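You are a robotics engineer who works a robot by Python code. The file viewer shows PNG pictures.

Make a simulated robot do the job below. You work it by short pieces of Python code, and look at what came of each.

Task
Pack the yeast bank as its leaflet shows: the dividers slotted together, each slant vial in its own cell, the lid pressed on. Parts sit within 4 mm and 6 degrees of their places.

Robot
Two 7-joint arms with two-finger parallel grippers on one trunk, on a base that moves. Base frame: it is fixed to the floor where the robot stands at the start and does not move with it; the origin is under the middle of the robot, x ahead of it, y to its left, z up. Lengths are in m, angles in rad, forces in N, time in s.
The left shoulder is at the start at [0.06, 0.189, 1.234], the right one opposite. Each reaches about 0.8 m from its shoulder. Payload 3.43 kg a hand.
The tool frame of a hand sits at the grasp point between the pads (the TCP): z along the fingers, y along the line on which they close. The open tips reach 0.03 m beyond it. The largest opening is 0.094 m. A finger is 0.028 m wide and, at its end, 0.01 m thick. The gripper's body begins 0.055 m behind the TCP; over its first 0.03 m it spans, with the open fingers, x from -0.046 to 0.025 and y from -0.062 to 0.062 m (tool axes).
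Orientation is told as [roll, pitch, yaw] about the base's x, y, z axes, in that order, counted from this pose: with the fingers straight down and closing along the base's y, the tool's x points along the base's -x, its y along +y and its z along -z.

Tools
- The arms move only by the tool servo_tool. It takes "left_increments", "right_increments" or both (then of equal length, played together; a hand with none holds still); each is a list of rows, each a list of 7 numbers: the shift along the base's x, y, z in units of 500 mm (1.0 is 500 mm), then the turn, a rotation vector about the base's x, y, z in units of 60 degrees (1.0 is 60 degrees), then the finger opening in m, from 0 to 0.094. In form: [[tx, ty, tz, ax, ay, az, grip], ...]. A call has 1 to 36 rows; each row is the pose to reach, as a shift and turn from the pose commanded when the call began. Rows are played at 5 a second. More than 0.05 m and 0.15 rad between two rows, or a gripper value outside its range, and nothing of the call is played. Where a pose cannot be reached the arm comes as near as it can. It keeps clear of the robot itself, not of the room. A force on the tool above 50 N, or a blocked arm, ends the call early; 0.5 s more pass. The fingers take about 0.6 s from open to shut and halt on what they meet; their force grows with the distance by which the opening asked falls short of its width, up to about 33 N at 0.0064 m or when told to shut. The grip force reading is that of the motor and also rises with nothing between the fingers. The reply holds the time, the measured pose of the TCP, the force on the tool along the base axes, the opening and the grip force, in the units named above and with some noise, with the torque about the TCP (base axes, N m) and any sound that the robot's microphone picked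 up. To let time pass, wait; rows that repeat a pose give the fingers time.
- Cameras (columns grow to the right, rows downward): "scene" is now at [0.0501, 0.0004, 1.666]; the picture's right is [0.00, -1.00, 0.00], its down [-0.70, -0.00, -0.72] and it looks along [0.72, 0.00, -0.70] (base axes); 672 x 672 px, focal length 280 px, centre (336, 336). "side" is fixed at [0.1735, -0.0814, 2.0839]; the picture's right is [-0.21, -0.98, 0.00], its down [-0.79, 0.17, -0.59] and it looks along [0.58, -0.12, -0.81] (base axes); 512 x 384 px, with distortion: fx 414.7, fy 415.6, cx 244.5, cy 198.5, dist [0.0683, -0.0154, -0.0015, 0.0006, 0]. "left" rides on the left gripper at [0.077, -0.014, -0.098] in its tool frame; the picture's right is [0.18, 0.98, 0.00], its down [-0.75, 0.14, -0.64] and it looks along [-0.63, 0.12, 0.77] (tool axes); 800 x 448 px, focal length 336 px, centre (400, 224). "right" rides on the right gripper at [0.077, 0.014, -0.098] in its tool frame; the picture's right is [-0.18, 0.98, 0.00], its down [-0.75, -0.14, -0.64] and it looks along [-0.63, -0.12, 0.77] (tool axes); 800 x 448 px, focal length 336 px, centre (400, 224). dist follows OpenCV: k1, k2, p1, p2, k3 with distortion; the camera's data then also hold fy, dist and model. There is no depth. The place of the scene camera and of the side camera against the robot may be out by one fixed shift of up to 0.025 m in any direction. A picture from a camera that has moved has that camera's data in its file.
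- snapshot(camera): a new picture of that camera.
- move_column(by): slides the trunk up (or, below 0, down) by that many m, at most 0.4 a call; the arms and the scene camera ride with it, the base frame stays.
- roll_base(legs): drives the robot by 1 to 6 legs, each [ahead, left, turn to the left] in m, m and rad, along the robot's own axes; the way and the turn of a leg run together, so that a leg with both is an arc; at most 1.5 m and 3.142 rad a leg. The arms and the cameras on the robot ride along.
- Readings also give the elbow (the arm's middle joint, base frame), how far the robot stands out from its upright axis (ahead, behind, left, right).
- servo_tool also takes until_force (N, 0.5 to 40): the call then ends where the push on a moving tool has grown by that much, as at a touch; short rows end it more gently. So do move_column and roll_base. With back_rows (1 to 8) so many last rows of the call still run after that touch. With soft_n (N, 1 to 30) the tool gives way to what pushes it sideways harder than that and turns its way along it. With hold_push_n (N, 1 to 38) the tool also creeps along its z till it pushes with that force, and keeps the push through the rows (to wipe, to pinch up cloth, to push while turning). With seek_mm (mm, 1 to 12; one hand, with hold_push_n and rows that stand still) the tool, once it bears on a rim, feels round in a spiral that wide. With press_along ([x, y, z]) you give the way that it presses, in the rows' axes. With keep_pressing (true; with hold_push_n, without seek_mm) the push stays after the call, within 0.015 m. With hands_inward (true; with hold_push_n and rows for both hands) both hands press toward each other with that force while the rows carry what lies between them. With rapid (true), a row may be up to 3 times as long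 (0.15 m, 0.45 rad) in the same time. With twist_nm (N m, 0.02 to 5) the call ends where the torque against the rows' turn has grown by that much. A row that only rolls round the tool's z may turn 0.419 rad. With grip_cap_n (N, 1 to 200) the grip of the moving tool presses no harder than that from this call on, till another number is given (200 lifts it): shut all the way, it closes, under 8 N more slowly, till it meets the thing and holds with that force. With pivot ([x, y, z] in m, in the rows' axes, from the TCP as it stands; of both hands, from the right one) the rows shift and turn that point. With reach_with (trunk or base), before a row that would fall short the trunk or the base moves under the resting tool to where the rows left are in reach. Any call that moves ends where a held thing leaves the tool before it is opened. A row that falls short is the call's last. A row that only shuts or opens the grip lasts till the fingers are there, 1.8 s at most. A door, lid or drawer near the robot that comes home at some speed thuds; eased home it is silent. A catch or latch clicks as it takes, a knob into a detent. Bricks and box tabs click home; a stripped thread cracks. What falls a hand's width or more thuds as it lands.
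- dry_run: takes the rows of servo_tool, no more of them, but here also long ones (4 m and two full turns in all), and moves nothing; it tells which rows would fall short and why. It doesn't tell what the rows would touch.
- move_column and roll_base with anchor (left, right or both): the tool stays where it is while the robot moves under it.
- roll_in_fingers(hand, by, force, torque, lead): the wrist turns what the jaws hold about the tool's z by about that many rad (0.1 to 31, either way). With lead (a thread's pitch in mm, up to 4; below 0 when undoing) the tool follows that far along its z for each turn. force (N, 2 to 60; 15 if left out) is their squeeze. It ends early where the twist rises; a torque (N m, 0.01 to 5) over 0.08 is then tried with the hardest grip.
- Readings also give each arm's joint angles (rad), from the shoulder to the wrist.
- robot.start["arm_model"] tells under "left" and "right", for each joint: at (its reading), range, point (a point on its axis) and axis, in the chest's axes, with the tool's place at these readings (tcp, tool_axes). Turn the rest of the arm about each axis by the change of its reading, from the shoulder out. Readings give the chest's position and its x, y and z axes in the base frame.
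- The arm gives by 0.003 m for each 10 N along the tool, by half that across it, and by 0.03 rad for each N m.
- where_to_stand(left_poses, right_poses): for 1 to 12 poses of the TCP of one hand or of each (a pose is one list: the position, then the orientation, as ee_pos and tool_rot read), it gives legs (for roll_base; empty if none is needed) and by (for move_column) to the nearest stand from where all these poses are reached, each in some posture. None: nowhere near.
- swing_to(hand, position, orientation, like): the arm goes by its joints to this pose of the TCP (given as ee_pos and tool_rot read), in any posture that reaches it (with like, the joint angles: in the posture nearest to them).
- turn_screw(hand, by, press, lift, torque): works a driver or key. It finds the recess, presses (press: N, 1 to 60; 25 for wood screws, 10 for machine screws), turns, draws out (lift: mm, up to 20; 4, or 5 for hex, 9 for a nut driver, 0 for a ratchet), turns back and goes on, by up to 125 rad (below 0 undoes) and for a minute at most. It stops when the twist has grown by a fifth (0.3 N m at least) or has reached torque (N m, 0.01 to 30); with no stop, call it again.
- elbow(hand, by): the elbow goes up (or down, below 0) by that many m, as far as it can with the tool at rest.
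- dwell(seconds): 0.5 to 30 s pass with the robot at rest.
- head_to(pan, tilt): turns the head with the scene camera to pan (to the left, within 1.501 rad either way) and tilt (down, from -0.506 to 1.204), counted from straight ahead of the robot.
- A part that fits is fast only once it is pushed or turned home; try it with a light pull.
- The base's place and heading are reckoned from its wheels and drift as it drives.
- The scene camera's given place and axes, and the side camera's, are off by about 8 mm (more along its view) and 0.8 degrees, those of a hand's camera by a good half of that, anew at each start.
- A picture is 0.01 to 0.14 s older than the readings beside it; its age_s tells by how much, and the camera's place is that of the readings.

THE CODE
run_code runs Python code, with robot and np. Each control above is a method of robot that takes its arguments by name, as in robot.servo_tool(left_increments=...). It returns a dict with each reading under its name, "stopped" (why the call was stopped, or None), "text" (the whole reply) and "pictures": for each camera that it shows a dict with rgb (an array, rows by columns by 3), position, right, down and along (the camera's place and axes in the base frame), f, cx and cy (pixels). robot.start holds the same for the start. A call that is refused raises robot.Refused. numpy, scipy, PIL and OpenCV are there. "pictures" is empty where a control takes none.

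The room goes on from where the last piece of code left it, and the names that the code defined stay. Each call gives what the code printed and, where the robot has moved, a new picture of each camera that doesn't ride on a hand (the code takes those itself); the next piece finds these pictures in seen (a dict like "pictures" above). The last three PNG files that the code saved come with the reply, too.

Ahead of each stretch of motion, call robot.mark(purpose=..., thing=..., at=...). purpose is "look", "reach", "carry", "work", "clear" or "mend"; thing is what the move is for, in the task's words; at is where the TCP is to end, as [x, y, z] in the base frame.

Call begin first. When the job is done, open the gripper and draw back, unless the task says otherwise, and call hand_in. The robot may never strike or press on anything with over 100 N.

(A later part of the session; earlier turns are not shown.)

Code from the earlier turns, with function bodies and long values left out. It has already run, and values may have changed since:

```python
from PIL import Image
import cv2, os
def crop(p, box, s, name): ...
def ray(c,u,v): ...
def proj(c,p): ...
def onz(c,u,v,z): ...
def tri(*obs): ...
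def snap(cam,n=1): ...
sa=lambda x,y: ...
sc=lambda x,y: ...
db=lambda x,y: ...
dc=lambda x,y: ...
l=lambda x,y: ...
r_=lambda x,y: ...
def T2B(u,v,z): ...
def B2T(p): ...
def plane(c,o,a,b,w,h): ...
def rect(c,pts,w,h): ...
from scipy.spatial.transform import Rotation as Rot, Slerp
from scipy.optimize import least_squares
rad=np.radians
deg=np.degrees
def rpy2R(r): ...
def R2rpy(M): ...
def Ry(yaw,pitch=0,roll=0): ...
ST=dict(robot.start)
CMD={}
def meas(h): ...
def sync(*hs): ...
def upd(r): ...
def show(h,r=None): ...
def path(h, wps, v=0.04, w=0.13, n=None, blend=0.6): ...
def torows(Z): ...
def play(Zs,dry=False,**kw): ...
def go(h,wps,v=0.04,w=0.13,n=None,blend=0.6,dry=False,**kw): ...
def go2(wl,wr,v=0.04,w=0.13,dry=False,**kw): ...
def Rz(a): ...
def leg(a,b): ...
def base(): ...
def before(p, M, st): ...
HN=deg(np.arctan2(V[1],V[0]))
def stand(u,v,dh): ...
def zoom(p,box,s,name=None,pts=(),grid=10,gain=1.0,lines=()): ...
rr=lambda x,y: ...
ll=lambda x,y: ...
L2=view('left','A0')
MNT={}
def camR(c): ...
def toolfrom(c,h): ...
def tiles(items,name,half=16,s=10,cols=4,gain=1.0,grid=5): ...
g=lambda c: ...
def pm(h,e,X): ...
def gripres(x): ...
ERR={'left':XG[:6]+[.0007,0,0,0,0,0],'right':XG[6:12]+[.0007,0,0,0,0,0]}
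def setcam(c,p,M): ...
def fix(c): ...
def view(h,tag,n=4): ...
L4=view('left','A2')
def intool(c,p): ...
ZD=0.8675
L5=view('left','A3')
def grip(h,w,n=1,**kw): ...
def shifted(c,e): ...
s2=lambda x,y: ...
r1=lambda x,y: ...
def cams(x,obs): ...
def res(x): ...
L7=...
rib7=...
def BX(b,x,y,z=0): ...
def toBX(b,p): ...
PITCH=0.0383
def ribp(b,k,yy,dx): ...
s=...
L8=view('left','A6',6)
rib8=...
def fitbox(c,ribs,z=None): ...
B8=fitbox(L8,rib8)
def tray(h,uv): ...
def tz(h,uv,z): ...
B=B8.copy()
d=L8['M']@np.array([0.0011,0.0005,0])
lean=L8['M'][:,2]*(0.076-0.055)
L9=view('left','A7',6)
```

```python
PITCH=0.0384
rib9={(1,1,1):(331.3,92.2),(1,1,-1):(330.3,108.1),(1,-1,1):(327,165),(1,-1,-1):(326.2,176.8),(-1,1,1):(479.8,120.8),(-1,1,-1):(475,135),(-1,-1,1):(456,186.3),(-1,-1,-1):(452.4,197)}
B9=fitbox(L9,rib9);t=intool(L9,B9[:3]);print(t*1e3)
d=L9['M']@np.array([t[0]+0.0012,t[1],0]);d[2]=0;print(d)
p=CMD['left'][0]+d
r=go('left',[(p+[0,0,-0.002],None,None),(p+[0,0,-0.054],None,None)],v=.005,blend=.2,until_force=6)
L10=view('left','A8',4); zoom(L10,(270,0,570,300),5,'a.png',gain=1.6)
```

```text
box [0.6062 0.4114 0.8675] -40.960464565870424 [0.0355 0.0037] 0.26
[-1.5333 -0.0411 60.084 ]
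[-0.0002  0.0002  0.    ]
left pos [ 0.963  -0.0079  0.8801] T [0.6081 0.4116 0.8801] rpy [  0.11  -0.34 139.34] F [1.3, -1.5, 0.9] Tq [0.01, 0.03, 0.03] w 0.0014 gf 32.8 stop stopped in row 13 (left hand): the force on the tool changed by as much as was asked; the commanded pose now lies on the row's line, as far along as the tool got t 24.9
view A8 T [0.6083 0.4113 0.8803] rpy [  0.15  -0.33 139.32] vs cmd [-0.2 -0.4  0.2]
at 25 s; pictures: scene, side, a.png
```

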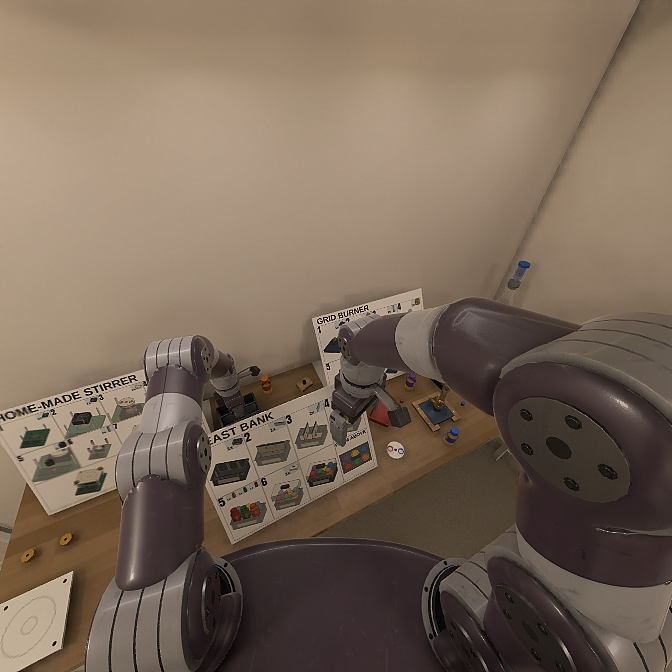

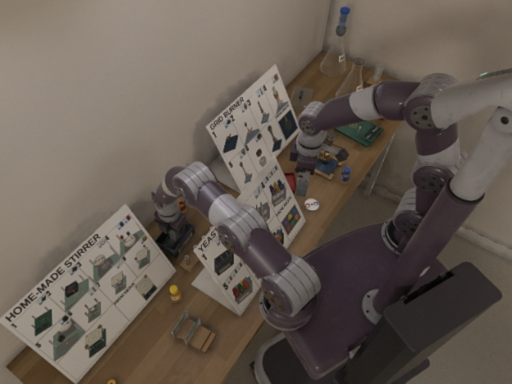

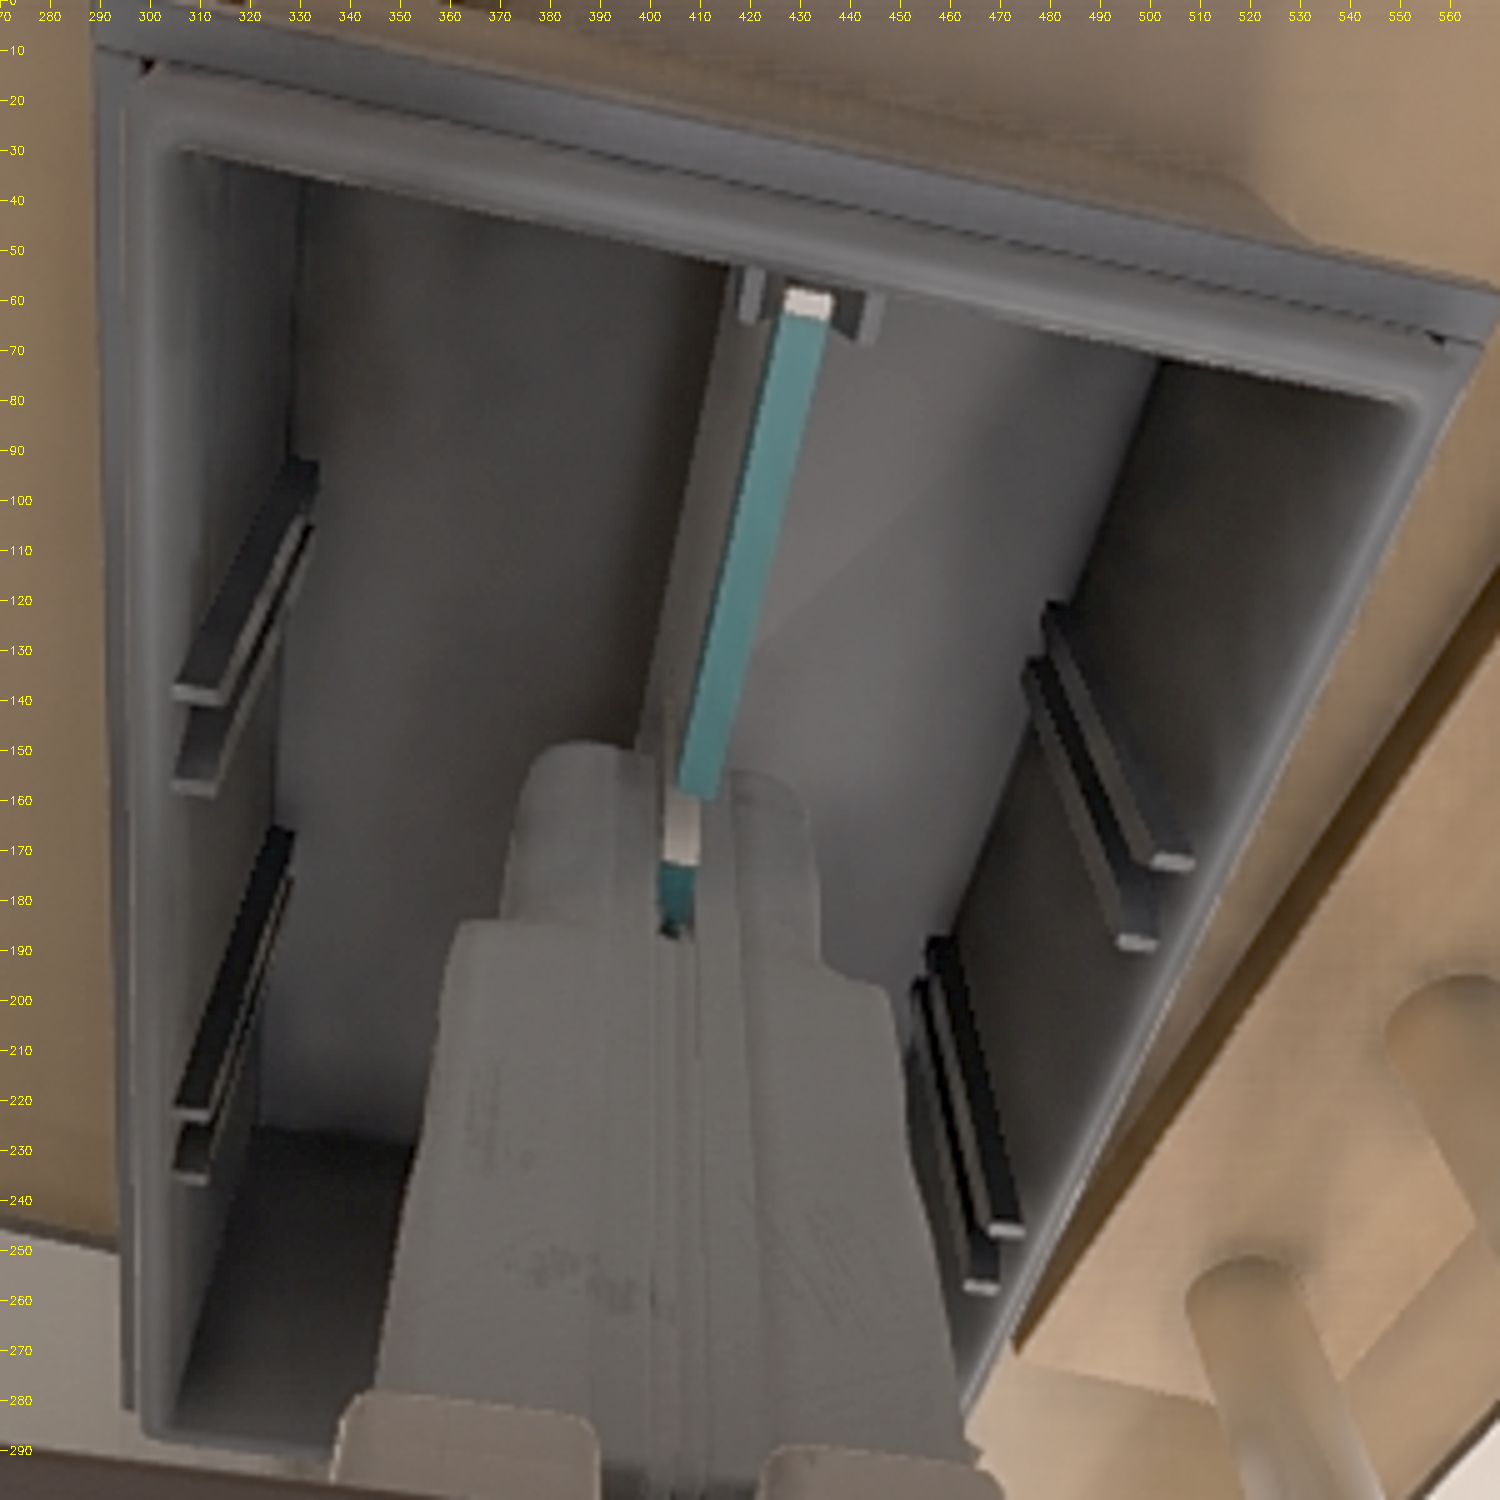

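```python
rib10={(1,1,1):(309.3,138.6),(1,1,-1):(308.9,157.5),(1,-1,1):(308.3,222.7),(1,-1,-1):(308.1,235.7),(-1,1,1):(504.7,172.2),(-1,1,-1):(497.5,188.4),(-1,-1,1):(471.4,245.9),(-1,-1,-1):(466.3,257.3)}
B10=fitbox(L10,rib10);print(intool(L10,B10[:3])*1e3)
robot.mark(purpose='clear',thing='long divider',at=list(map(float,CMD['left'][0]+[0,0,.06])))
grip('left',0.022)
go('left',[(CMD['left'][0]+[0,0,0.06],None,0.03)],v=.025)
L11=view('left','A9',4); zoom(L11,(270,0,540,260),5,'a.png',gain=1.6)
# finger outline on its inner plane
c=L2; im=plane(c,c['p']+c['M']@[-.05,.0474,-.06],c['M'][:,0]/8000,c['M'][:,2]/8000,800,800).copy()
for k in range(-50,51,10): cv2.line(im,((k+50)*8,0),((k+50)*8,800),(120,120,0)); cv2.putText(im,str(k),((k+50)*8,15),0,.4,(255,255,0))
for k in range(-60,41,10): cv2.line(im,(0,(k+60)*8),(800,(k+60)*8),(120,120,0)); cv2.putText(im,str(k),(0,(k+60)*8),0,.4,(255,255,0))
Image.fromarray(im).save('b.png')
```

```text
box [0.6074 0.4108 0.8686] -40.607132962484975 [0.0355 0.0037] 0.18
[-0.8205  0.368  11.7367]
left pos [ 0.9613 -0.0066  0.8793] T [0.606  0.4113 0.8793] rpy [  0.17  -0.34 139.34] F [0.0, 0.3, -0.1] Tq [0.01, 0.01, -0.01] w 0.0222 gf 0.0 stop None t 25.4
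left pos [ 0.9635 -0.0084  0.9407] T [0.6088 0.4116 0.9407] rpy [  0.17  -0.23 139.34] F [-0.7, 0.4, -0.1] Tq [0.02, 0.01, -0.01] w 0.0295 gf 0.1 stop None t 26.9
view A9 T [0.6087 0.4114 0.9411] rpy [  0.17  -0.23 139.35] vs cmd [ 0.2 -0.6  1. ]
at 27 s; pictures: scene, side, a.png, b.png
```

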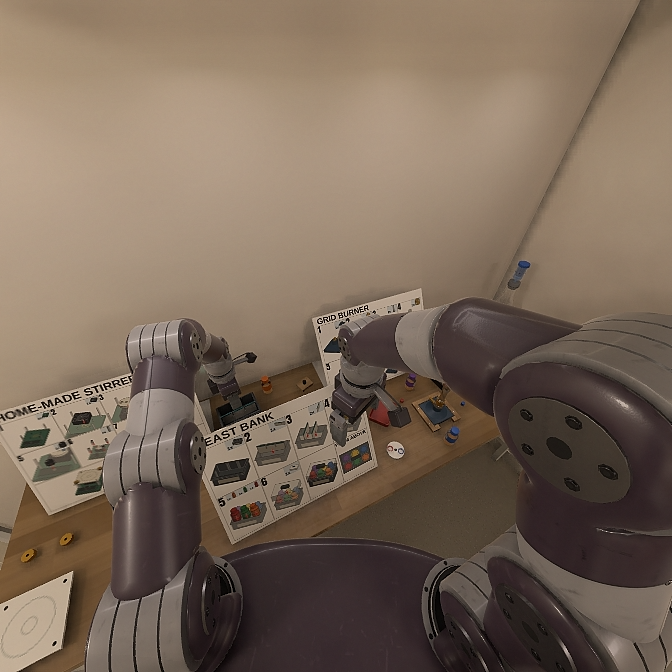

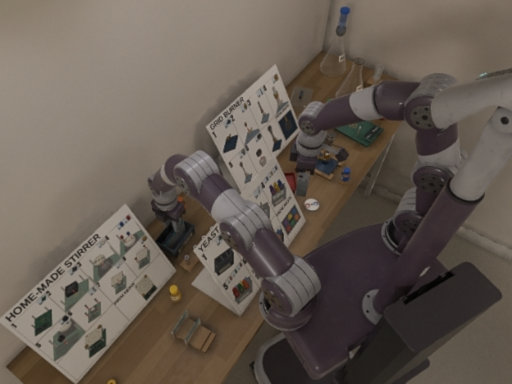

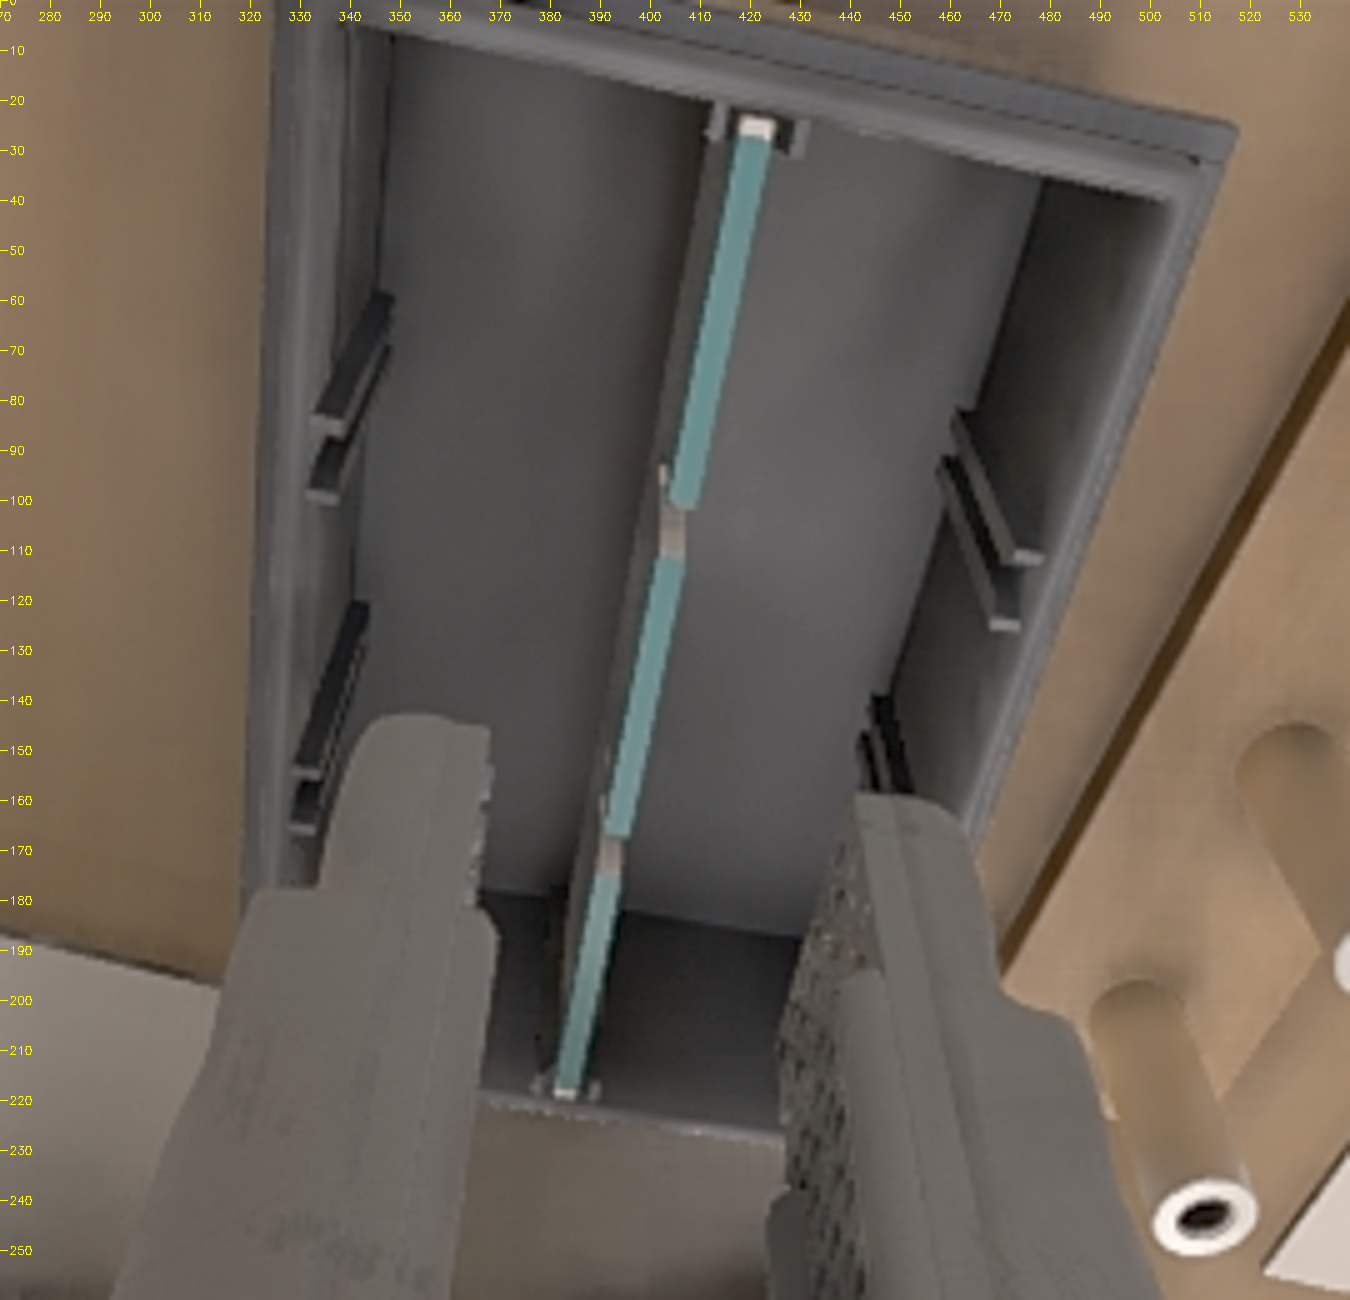

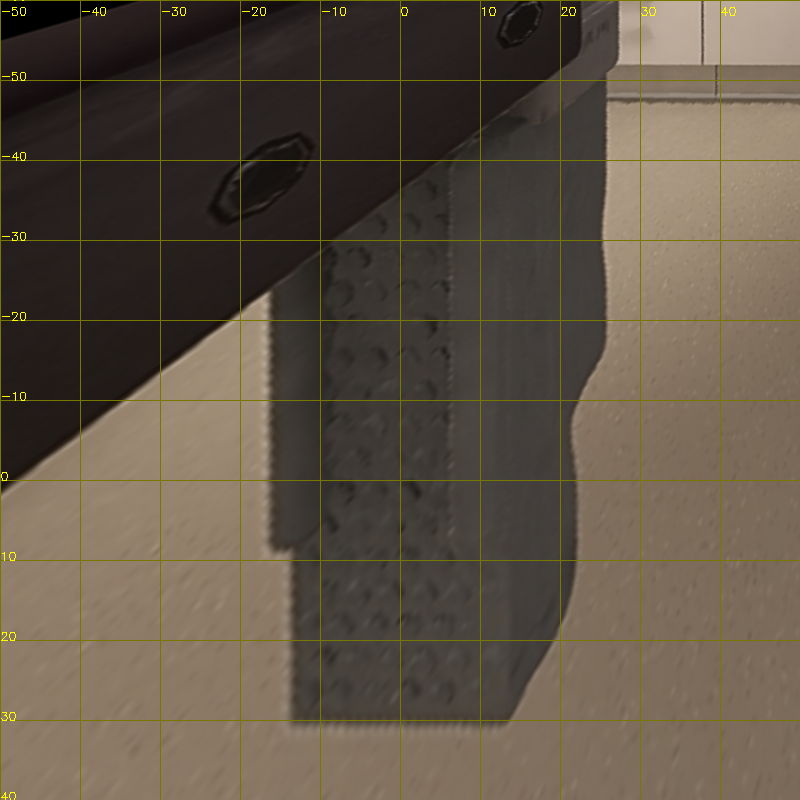

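```python
B=np.r_[np.mean([B8[:3],B9[:3],B10[:3],B10[:3]],0),rad(-40.75)]
a=onz(L4,294.2,40.6,ZD);b=onz(L4,295.8,194,ZD);a2=onz(L5,279.2,93.2,ZD);b2=onz(L5,285.7,255.5,ZD)
print(B2T(a),B2T(b),B2T(a2),B2T(b2),np.linalg.norm(a-b),np.linalg.norm(a2-b2))
a=(a+a2)/2;b=(b+b2)/2;dirx=(a-b)/np.linalg.norm(a-b); yw=deg(np.arctan2(-dirx[1],-dirx[0]));g1=(a+b)/2-dirx*0.018;g1[2]=0.882;print(B2T(g1),yw)
robot.mark(purpose='reach',thing='first short divider',at=list(map(float,g1)))
wps=[(T2B(0.60,0.385,1.0),None,None),(T2B(0.53,0.35,1.03),None,None),(T2B(0.40,0.29,1.02),None,None),([*g1[:2],0.945],Ry(yw),0.024),([*g1[:2],0.91],None,None)]
go('left',wps,v=.035,blend=.5); c=view('left','B0')
zoom(c,(280,0,540,260),5,'a.png',pts=[proj(c,a),proj(c,b)])
```

```text
[0.4235 0.159  0.8675] [0.3499 0.1521 0.8675] [0.4236 0.1578 0.8675] [0.3502 0.1509 0.8675] 0.0739521482781722 0.07379591316324972
[0.3689 0.1533 0.882 ] 138.60807740730834
left pos [ 0.6102 -0.0132  0.9084] T [0.3703 0.151  0.9084] rpy [ -0.11   0.23 138.43] F [0.6, 0.5, 0.4] Tq [0.02, 0.03, -0.02] w 0.0234 gf 0.0 stop None t 30.6
view B0 T [0.3707 0.1517 0.9089] rpy [ -0.09   0.19 138.5 ] vs cmd [ 0.1 -2.3 -1.1]
at 31 s; pictures: scene, side, a.png
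```

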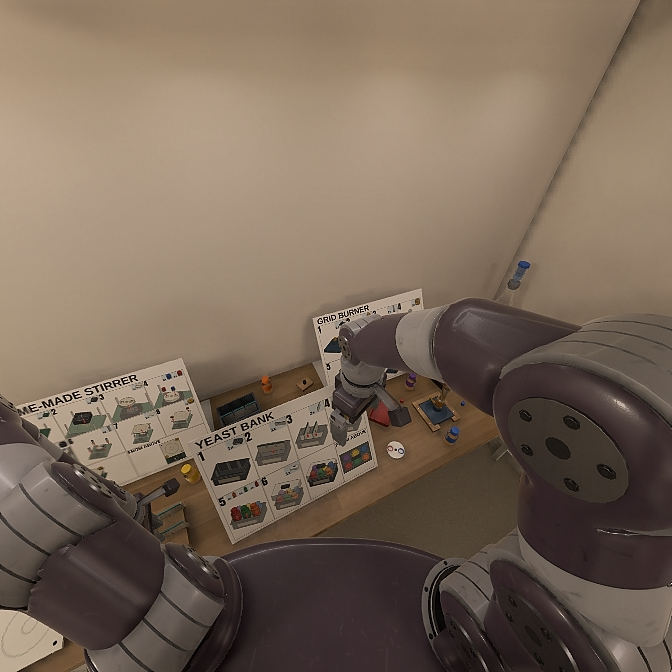

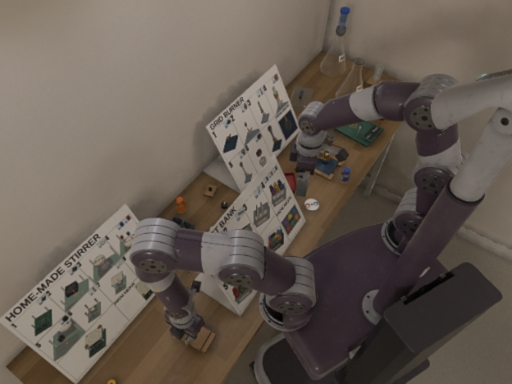

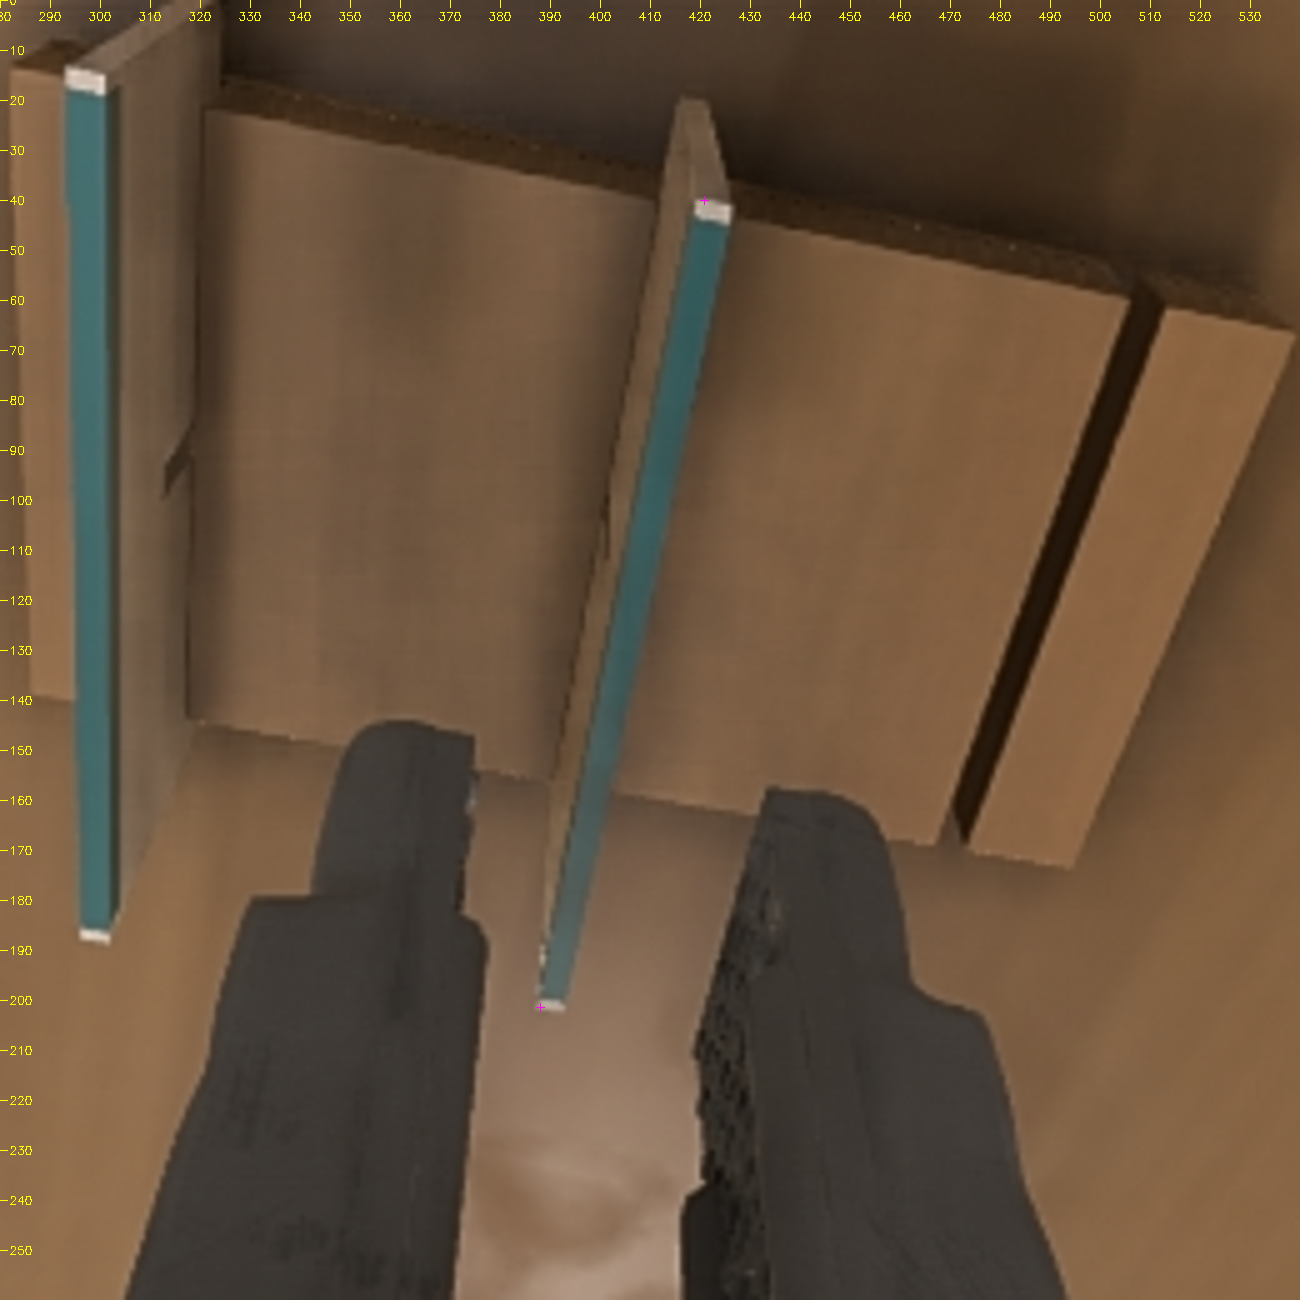

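```python
LS=0.074
def seg(c,uv1,uv2,Ln):
    a=onz(c,*uv1,ZD);b=onz(c,*uv2,ZD);k=Ln/np.linalg.norm(a-b);o=c['position'];return o+(a-o)*k,o+(b-o)*k
def rel(c,p): return CMD[c['h']][0]+np.array(p)-c['p']
a,b=seg(c,(422.7,40.3),(390,202),LS);print(B2T(a),B2T(b))
a3,b3=seg(c,(297,13.7),(298.8,188.3),LS);print(B2T(a3),B2T(b3))
dirx=(a-b)/LS;yw=deg(np.arctan2(-dirx[1],-dirx[0]));g=(a+b)/2-dirx*0.018+[0,0,.0145];print(yw,(g-c['p'])*1e3)
go('left',[(rel(c,g),None,0.02)],n=4); c=view('left','B1')
i1=zoom(c,(350,10,470,260),5,pts=[pm('left',ERR['left'],[x,0,.0145]) for x in (.055,-.019)])
grip('left',0);c2=view('left','B2')
i2=zoom(c2,(350,10,470,260),5,pts=[pm('left',ERR['left'],[x,0,.0145]) for x in (.055,-.019)])
Image.fromarray(np.hstack([i1,i2])).save('a.png')
```

```text
[0.4238 0.1578 0.8677] [0.3501 0.1506 0.8677]
[0.4196 0.2026 0.8681] [0.346  0.1954 0.8681]
138.84873291602645 [ -0.6446   1.6562 -26.6944]
left pos [ 0.6107 -0.0092  0.8817] T [0.3677 0.1541 0.8817] rpy [ -0.11   0.23 138.31] F [0.6, 0.0, 0.3] Tq [0.03, -0.01, 0.02] w 0.0204 gf 0.2 stop None t 31.8
view B1 T [0.3676 0.1542 0.8821] rpy [ -0.06   0.18 138.43] vs cmd [ 0.4 -0.1 -1.2]
left pos [ 0.6111 -0.0094  0.8818] T [0.3681 0.1543 0.8818] rpy [  0.     0.23 138.43] F [-0.2, -0.7, 0.5] Tq [-0.02, 0.0, 0.01] w 0.0012 gf 32.9 stop None t 32.9
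view B2 T [0.368  0.1543 0.8822] rpy [  0.03   0.18 138.49] vs cmd [ 0.8 -0.3 -1.1]
at 33 s; pictures: scene, side, a.png
```

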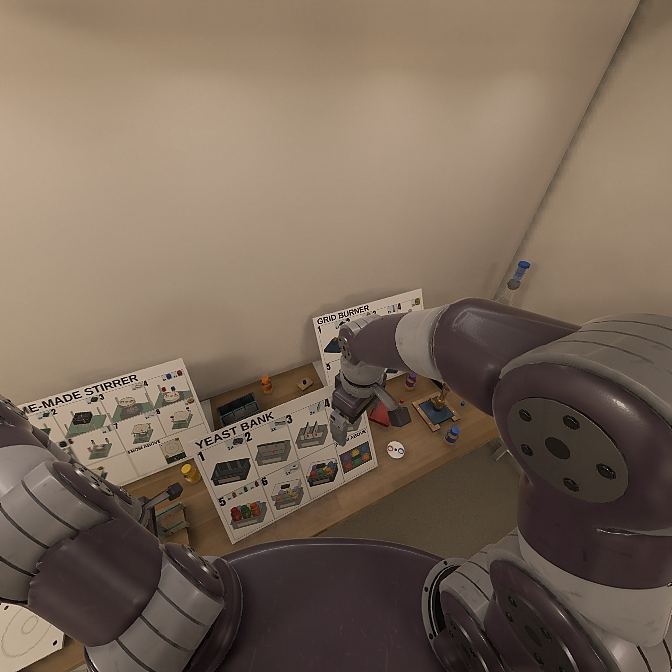

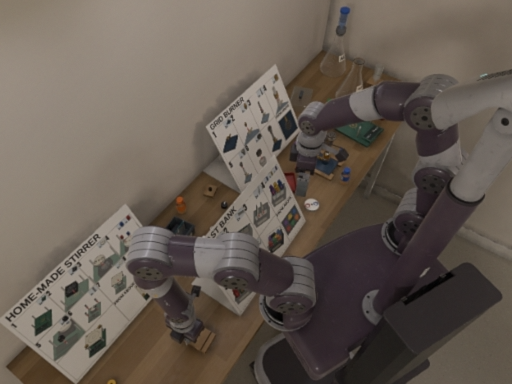

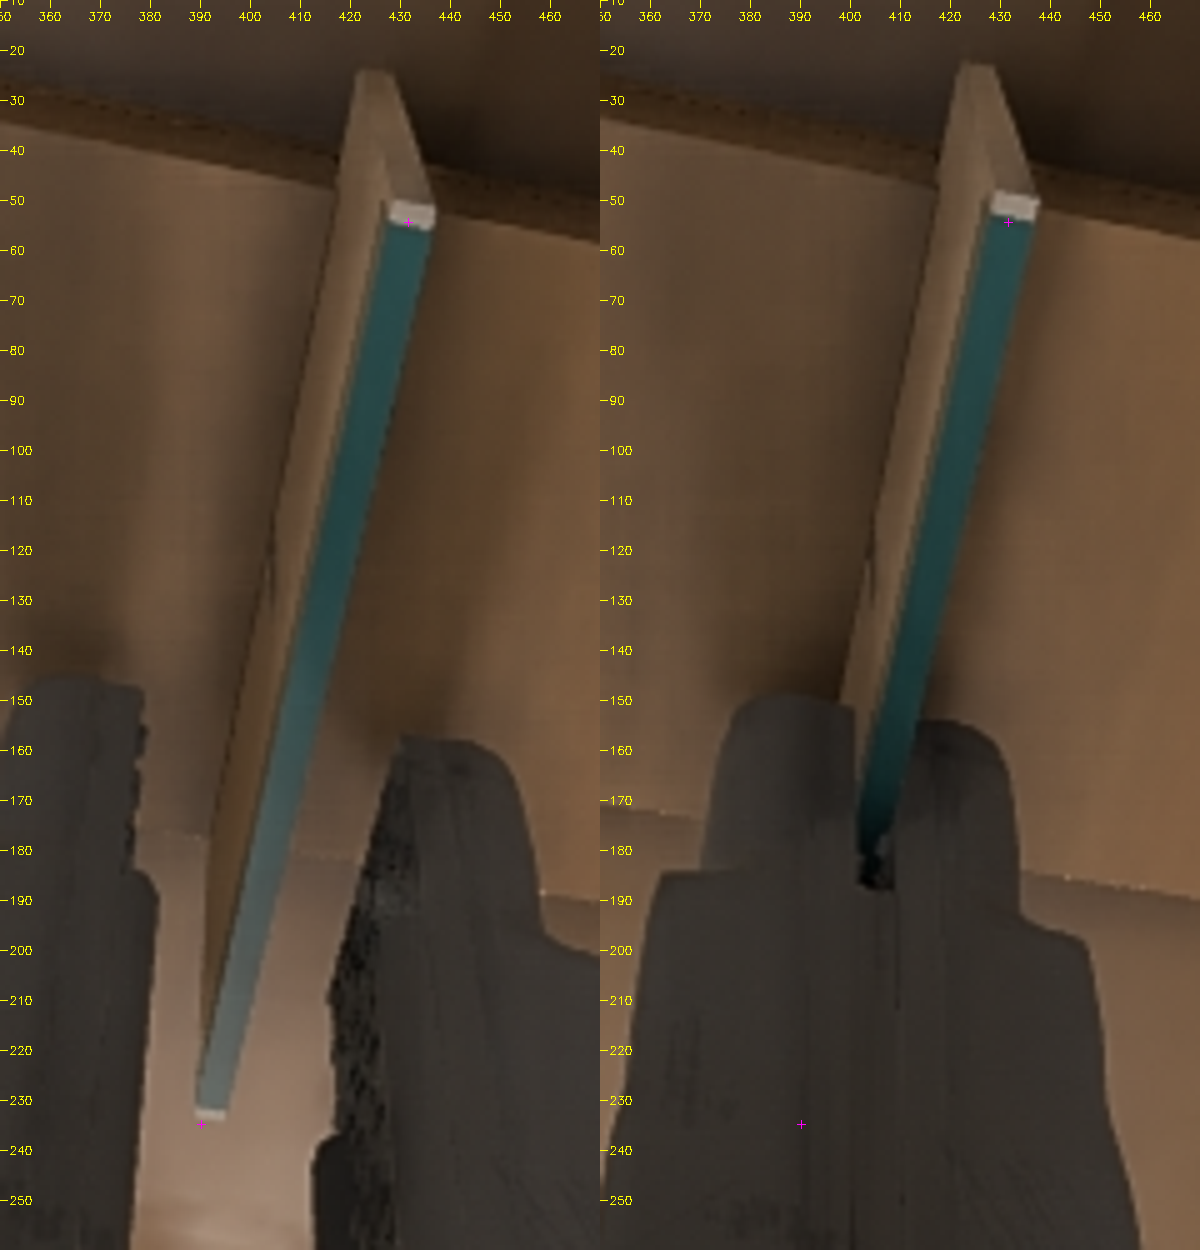

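```python
xc=tz('left',(433,48.6),.0145)[0]-LS/2;print(xc,tz('left',(425.5,22.7),.0575))
YB=deg(B[3])
tgt=BX(B,-PITCH/2,xc,0)
robot.mark(purpose='carry',thing='first short divider',at=[float(tgt[0]),float(tgt[1]),0.882])
p=CMD['left'][0]
wps=[(p+[0,0,0.075],None,None),(T2B(0.395,0.29,1.04),Ry(118),None),(T2B(0.53,0.355,1.04),Ry(82),None),([*BX(B,-.015,0)[:2],1.0],Ry(55),None),([*tgt[:2],0.945],Ry(YB+90),None)]
r=go('left',wps+[([*tgt[:2],0.88],None,None)],dry=True)
def ribpts(c,b=None):
    b=B if b is None else b
    return [proj(c,ribp(b,k,.0355,.0037)) for k in rib7]+[proj(c,BX(b,sx*.0551,sy*.0037)) for sx in (1,-1) for sy in (1,-1)]
if 'every row' in r['text']:
    go('left',wps,v=.035,blend=.5); c=view('left','B3',6); zoom(c,(240,0,540,220),5,'a.png',gain=1.6,pts=ribpts(c))
print(ST['left_joint angles'])
```

```text
0.019655211645752797 [0.0566 0.0001 0.0575]
dry {'left': 20} every row is in reach
left pos [0.9583 0.0181 0.9427] T [0.586  0.426  0.9427] rpy [-0.17  0.34 49.22] F [0.8, -0.5, -0.3] Tq [0.01, 0.02, -0.01] w 0.0012 gf 32.8 stop None t 37.2
view B3 T [0.5861 0.4262 0.9429] rpy [-0.15  0.3  49.18] vs cmd [-1.2 -1.8 -2.1]
[0.3, 1.121, 0.003, 1.337, 0.005, 0.684, 0.25]
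at 37 s; pictures: scene, side, a.png
```

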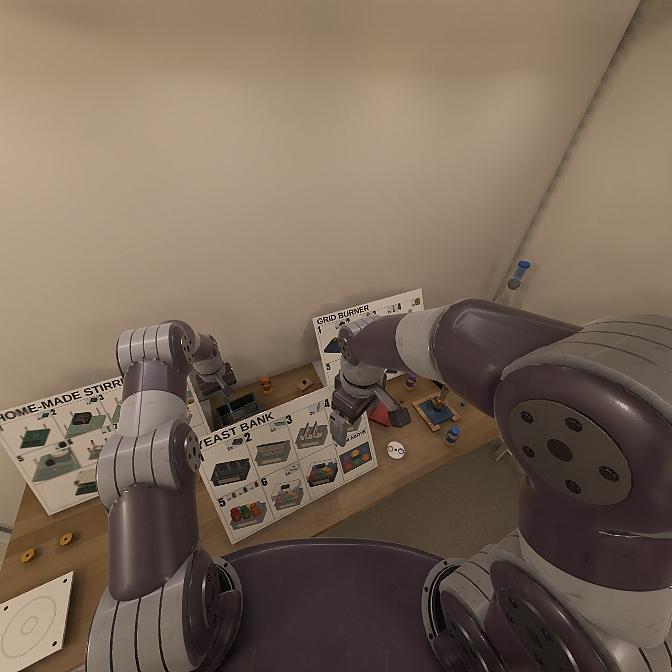

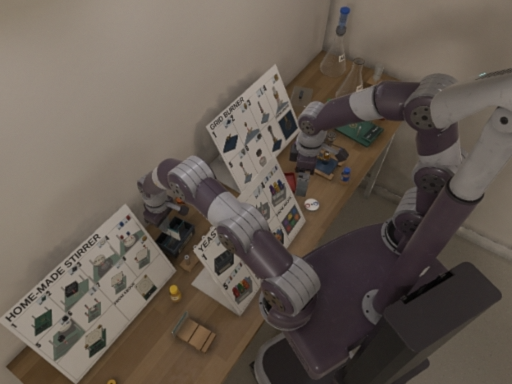

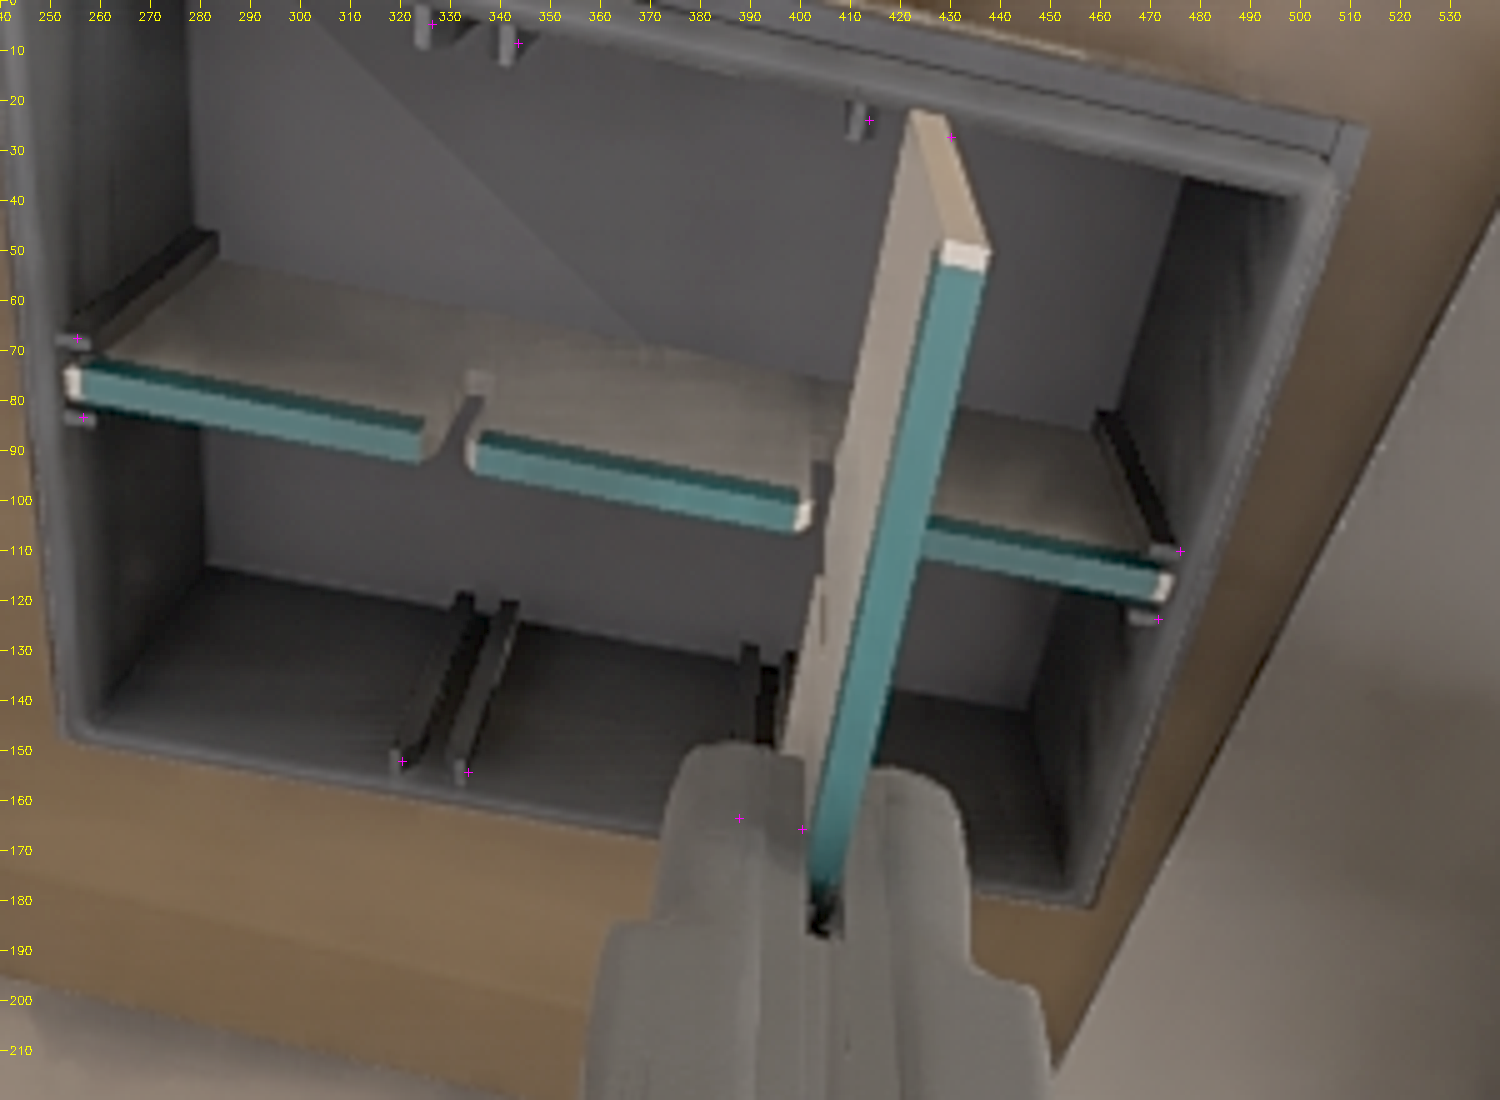

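```python
def fitb(c,obs,zprior=None):
    def f(x):
        o=np.concatenate([proj(c,BX(x,*np.array(m)/1e3))-uv for m,uv in obs])
        return o if zprior is None else np.r_[o,(x[2]-zprior)/0.002]
    s=least_squares(f,B,x_scale=.001); print('box',B2T(s.x[:3]),round(deg(s.x[3]),2),'res',np.abs(s.fun).max().round(2)); return s.x
Bc=fitb(c,[((22.9,-35.5),(324.6,5.3)),((15.5,-35.5),(341.4,9)),((-15.5,-35.5),(411.3,24.2)),((22.9,35.5),(319.2,152.2)),((15.5,35.5),(332,154.4)),((55.1,-3.7),(254.6,68.2)),((55.1,3.7),(255.8,83.7)),((-55.1,-3.7),(473,110.2)),((-55.1,3.7),(468.8,123.6))])
for uv in [(324.5,89.3),(333.3,90.5),(402,103),(253,76.2),(474.3,117.8)]: print((toBX(Bc,onz(c,*uv,Bc[2]))*1e3).round(1))
def bottom(c,x): return c['p']+c['M']@[x,0,.0575]
d=BX(Bc,-PITCH/2,0,0.005)-bottom(c,xc);print(d*1e3)
dy=Bc[3]+np.pi/2-R2rpy(c['M'])[2];print(deg(dy))
go('left',[(CMD['left'][0]+d,Rz(dy)@CMD['left'][1],None)],n=3); c=view('left','B4',6); zoom(c,(230,0,540,220),5,'a.png',gain=1.6,pts=ribpts(c,Bc))
```

```text
box [0.6078 0.4115 0.8669] -40.69 res 0.45
[21.4  0.1  0. ]
[17.  -0.1  0. ]
[-18.   -0.4   0. ]
[56.   0.3  0. ]
[-56.9   0.2   0. ]
[  2.4416   1.8805 -13.5907]
0.12675426371709114
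left pos [0.9608 0.0202 0.9297] T [0.5862 0.4293 0.9297] rpy [-0.17  0.34 49.33] F [0.6, 0.6, -0.7] Tq [0.01, -0.03, 0.0] w 0.0012 gf 33.0 stop None t 38.3
view B4 T [0.5866 0.4298 0.9303] rpy [-0.14  0.27 49.28] vs cmd [-0.7 -1.5 -1.1]
at 38 s; pictures: scene, side, a.png
```

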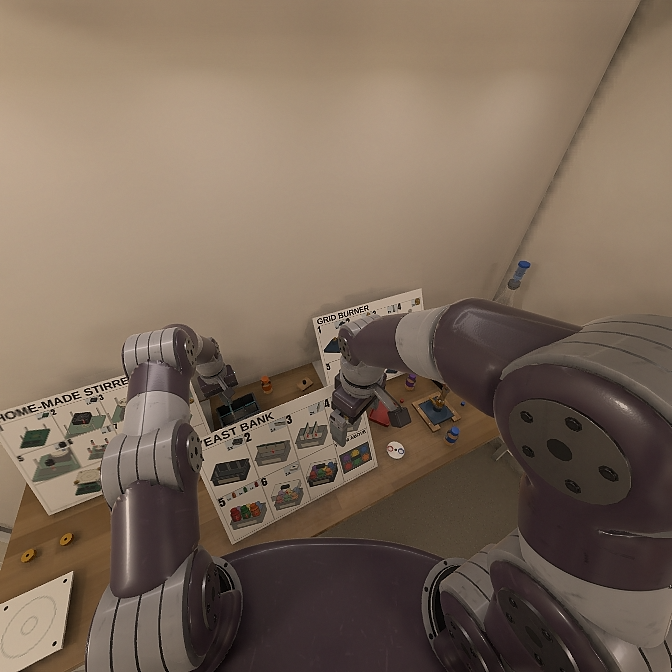

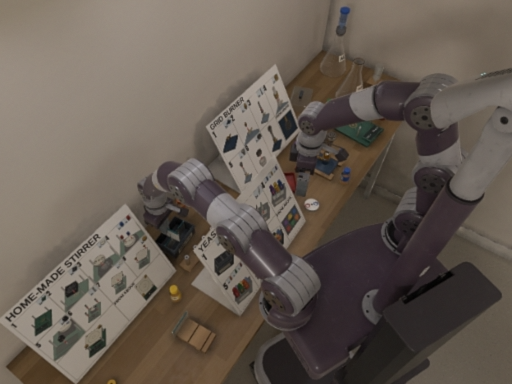

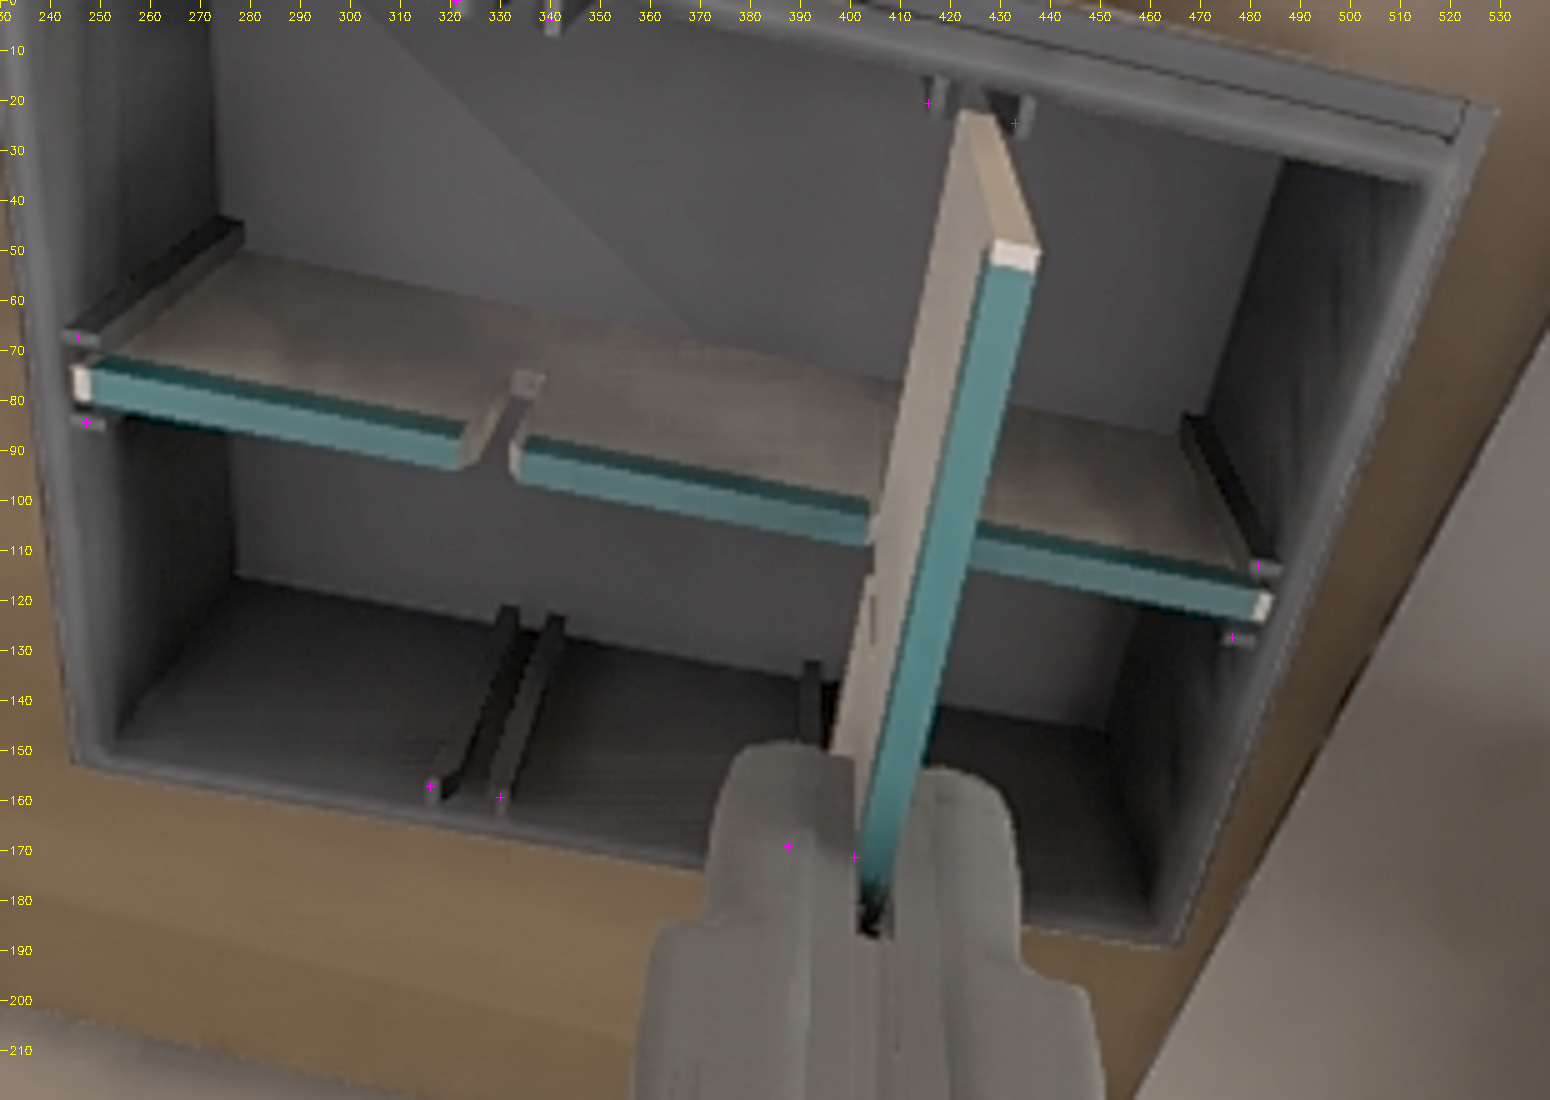

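```python
Bc=fitb(c,[((-15.5,-35.5),(418,19.3)),((-22.9,-35.5),(435.3,23.2)),((22.9,35.5),(316.5,158.2)),((15.5,35.5),(330.3,160.4)),((55.1,-3.7),(246.2,67.4)),((55.1,3.7),(247.7,84.6)),((-55.1,-3.7),(483,113.2)),((-55.1,3.7),(477.8,127.7))])
d=BX(Bc,-PITCH/2-.0002,0,0.003)-bottom(c,xc);print(d*1e3,(Rz(-B[3])@d)*1e3)
p=CMD['left'][0]+d
r=go('left',[(p,None,None),(p+[0,0,-0.052],None,None)],v=.005,blend=.2,until_force=6)
c=view('left','B5',4); zoom(c,(180,0,600,280),3.7,'a.png',gain=1.6)
```

```text
box [0.6073 0.4108 0.8683] -40.67 res 0.67
[-1.4204 -0.254  -1.636 ] [-0.9103 -1.1196 -1.636 ]
left pos [0.9585 0.0213 0.9008] T [0.5838 0.4284 0.9008] rpy [-0.17  0.34 49.33] F [-1.0, -0.8, 1.9] Tq [-0.02, 0.02, 0.02] w 0.0012 gf 32.8 stop stopped in row 9 (left hand): the force on the tool changed by as much as was asked; the commanded pose now lies on the row's line, as far along as the tool got t 40.6
view B5 T [0.5842 0.4281 0.9005] rpy [-0.13  0.29 49.34] vs cmd [ 0.1 -0.5 -0.3]
at 41 s; pictures: scene, side, a.png
```

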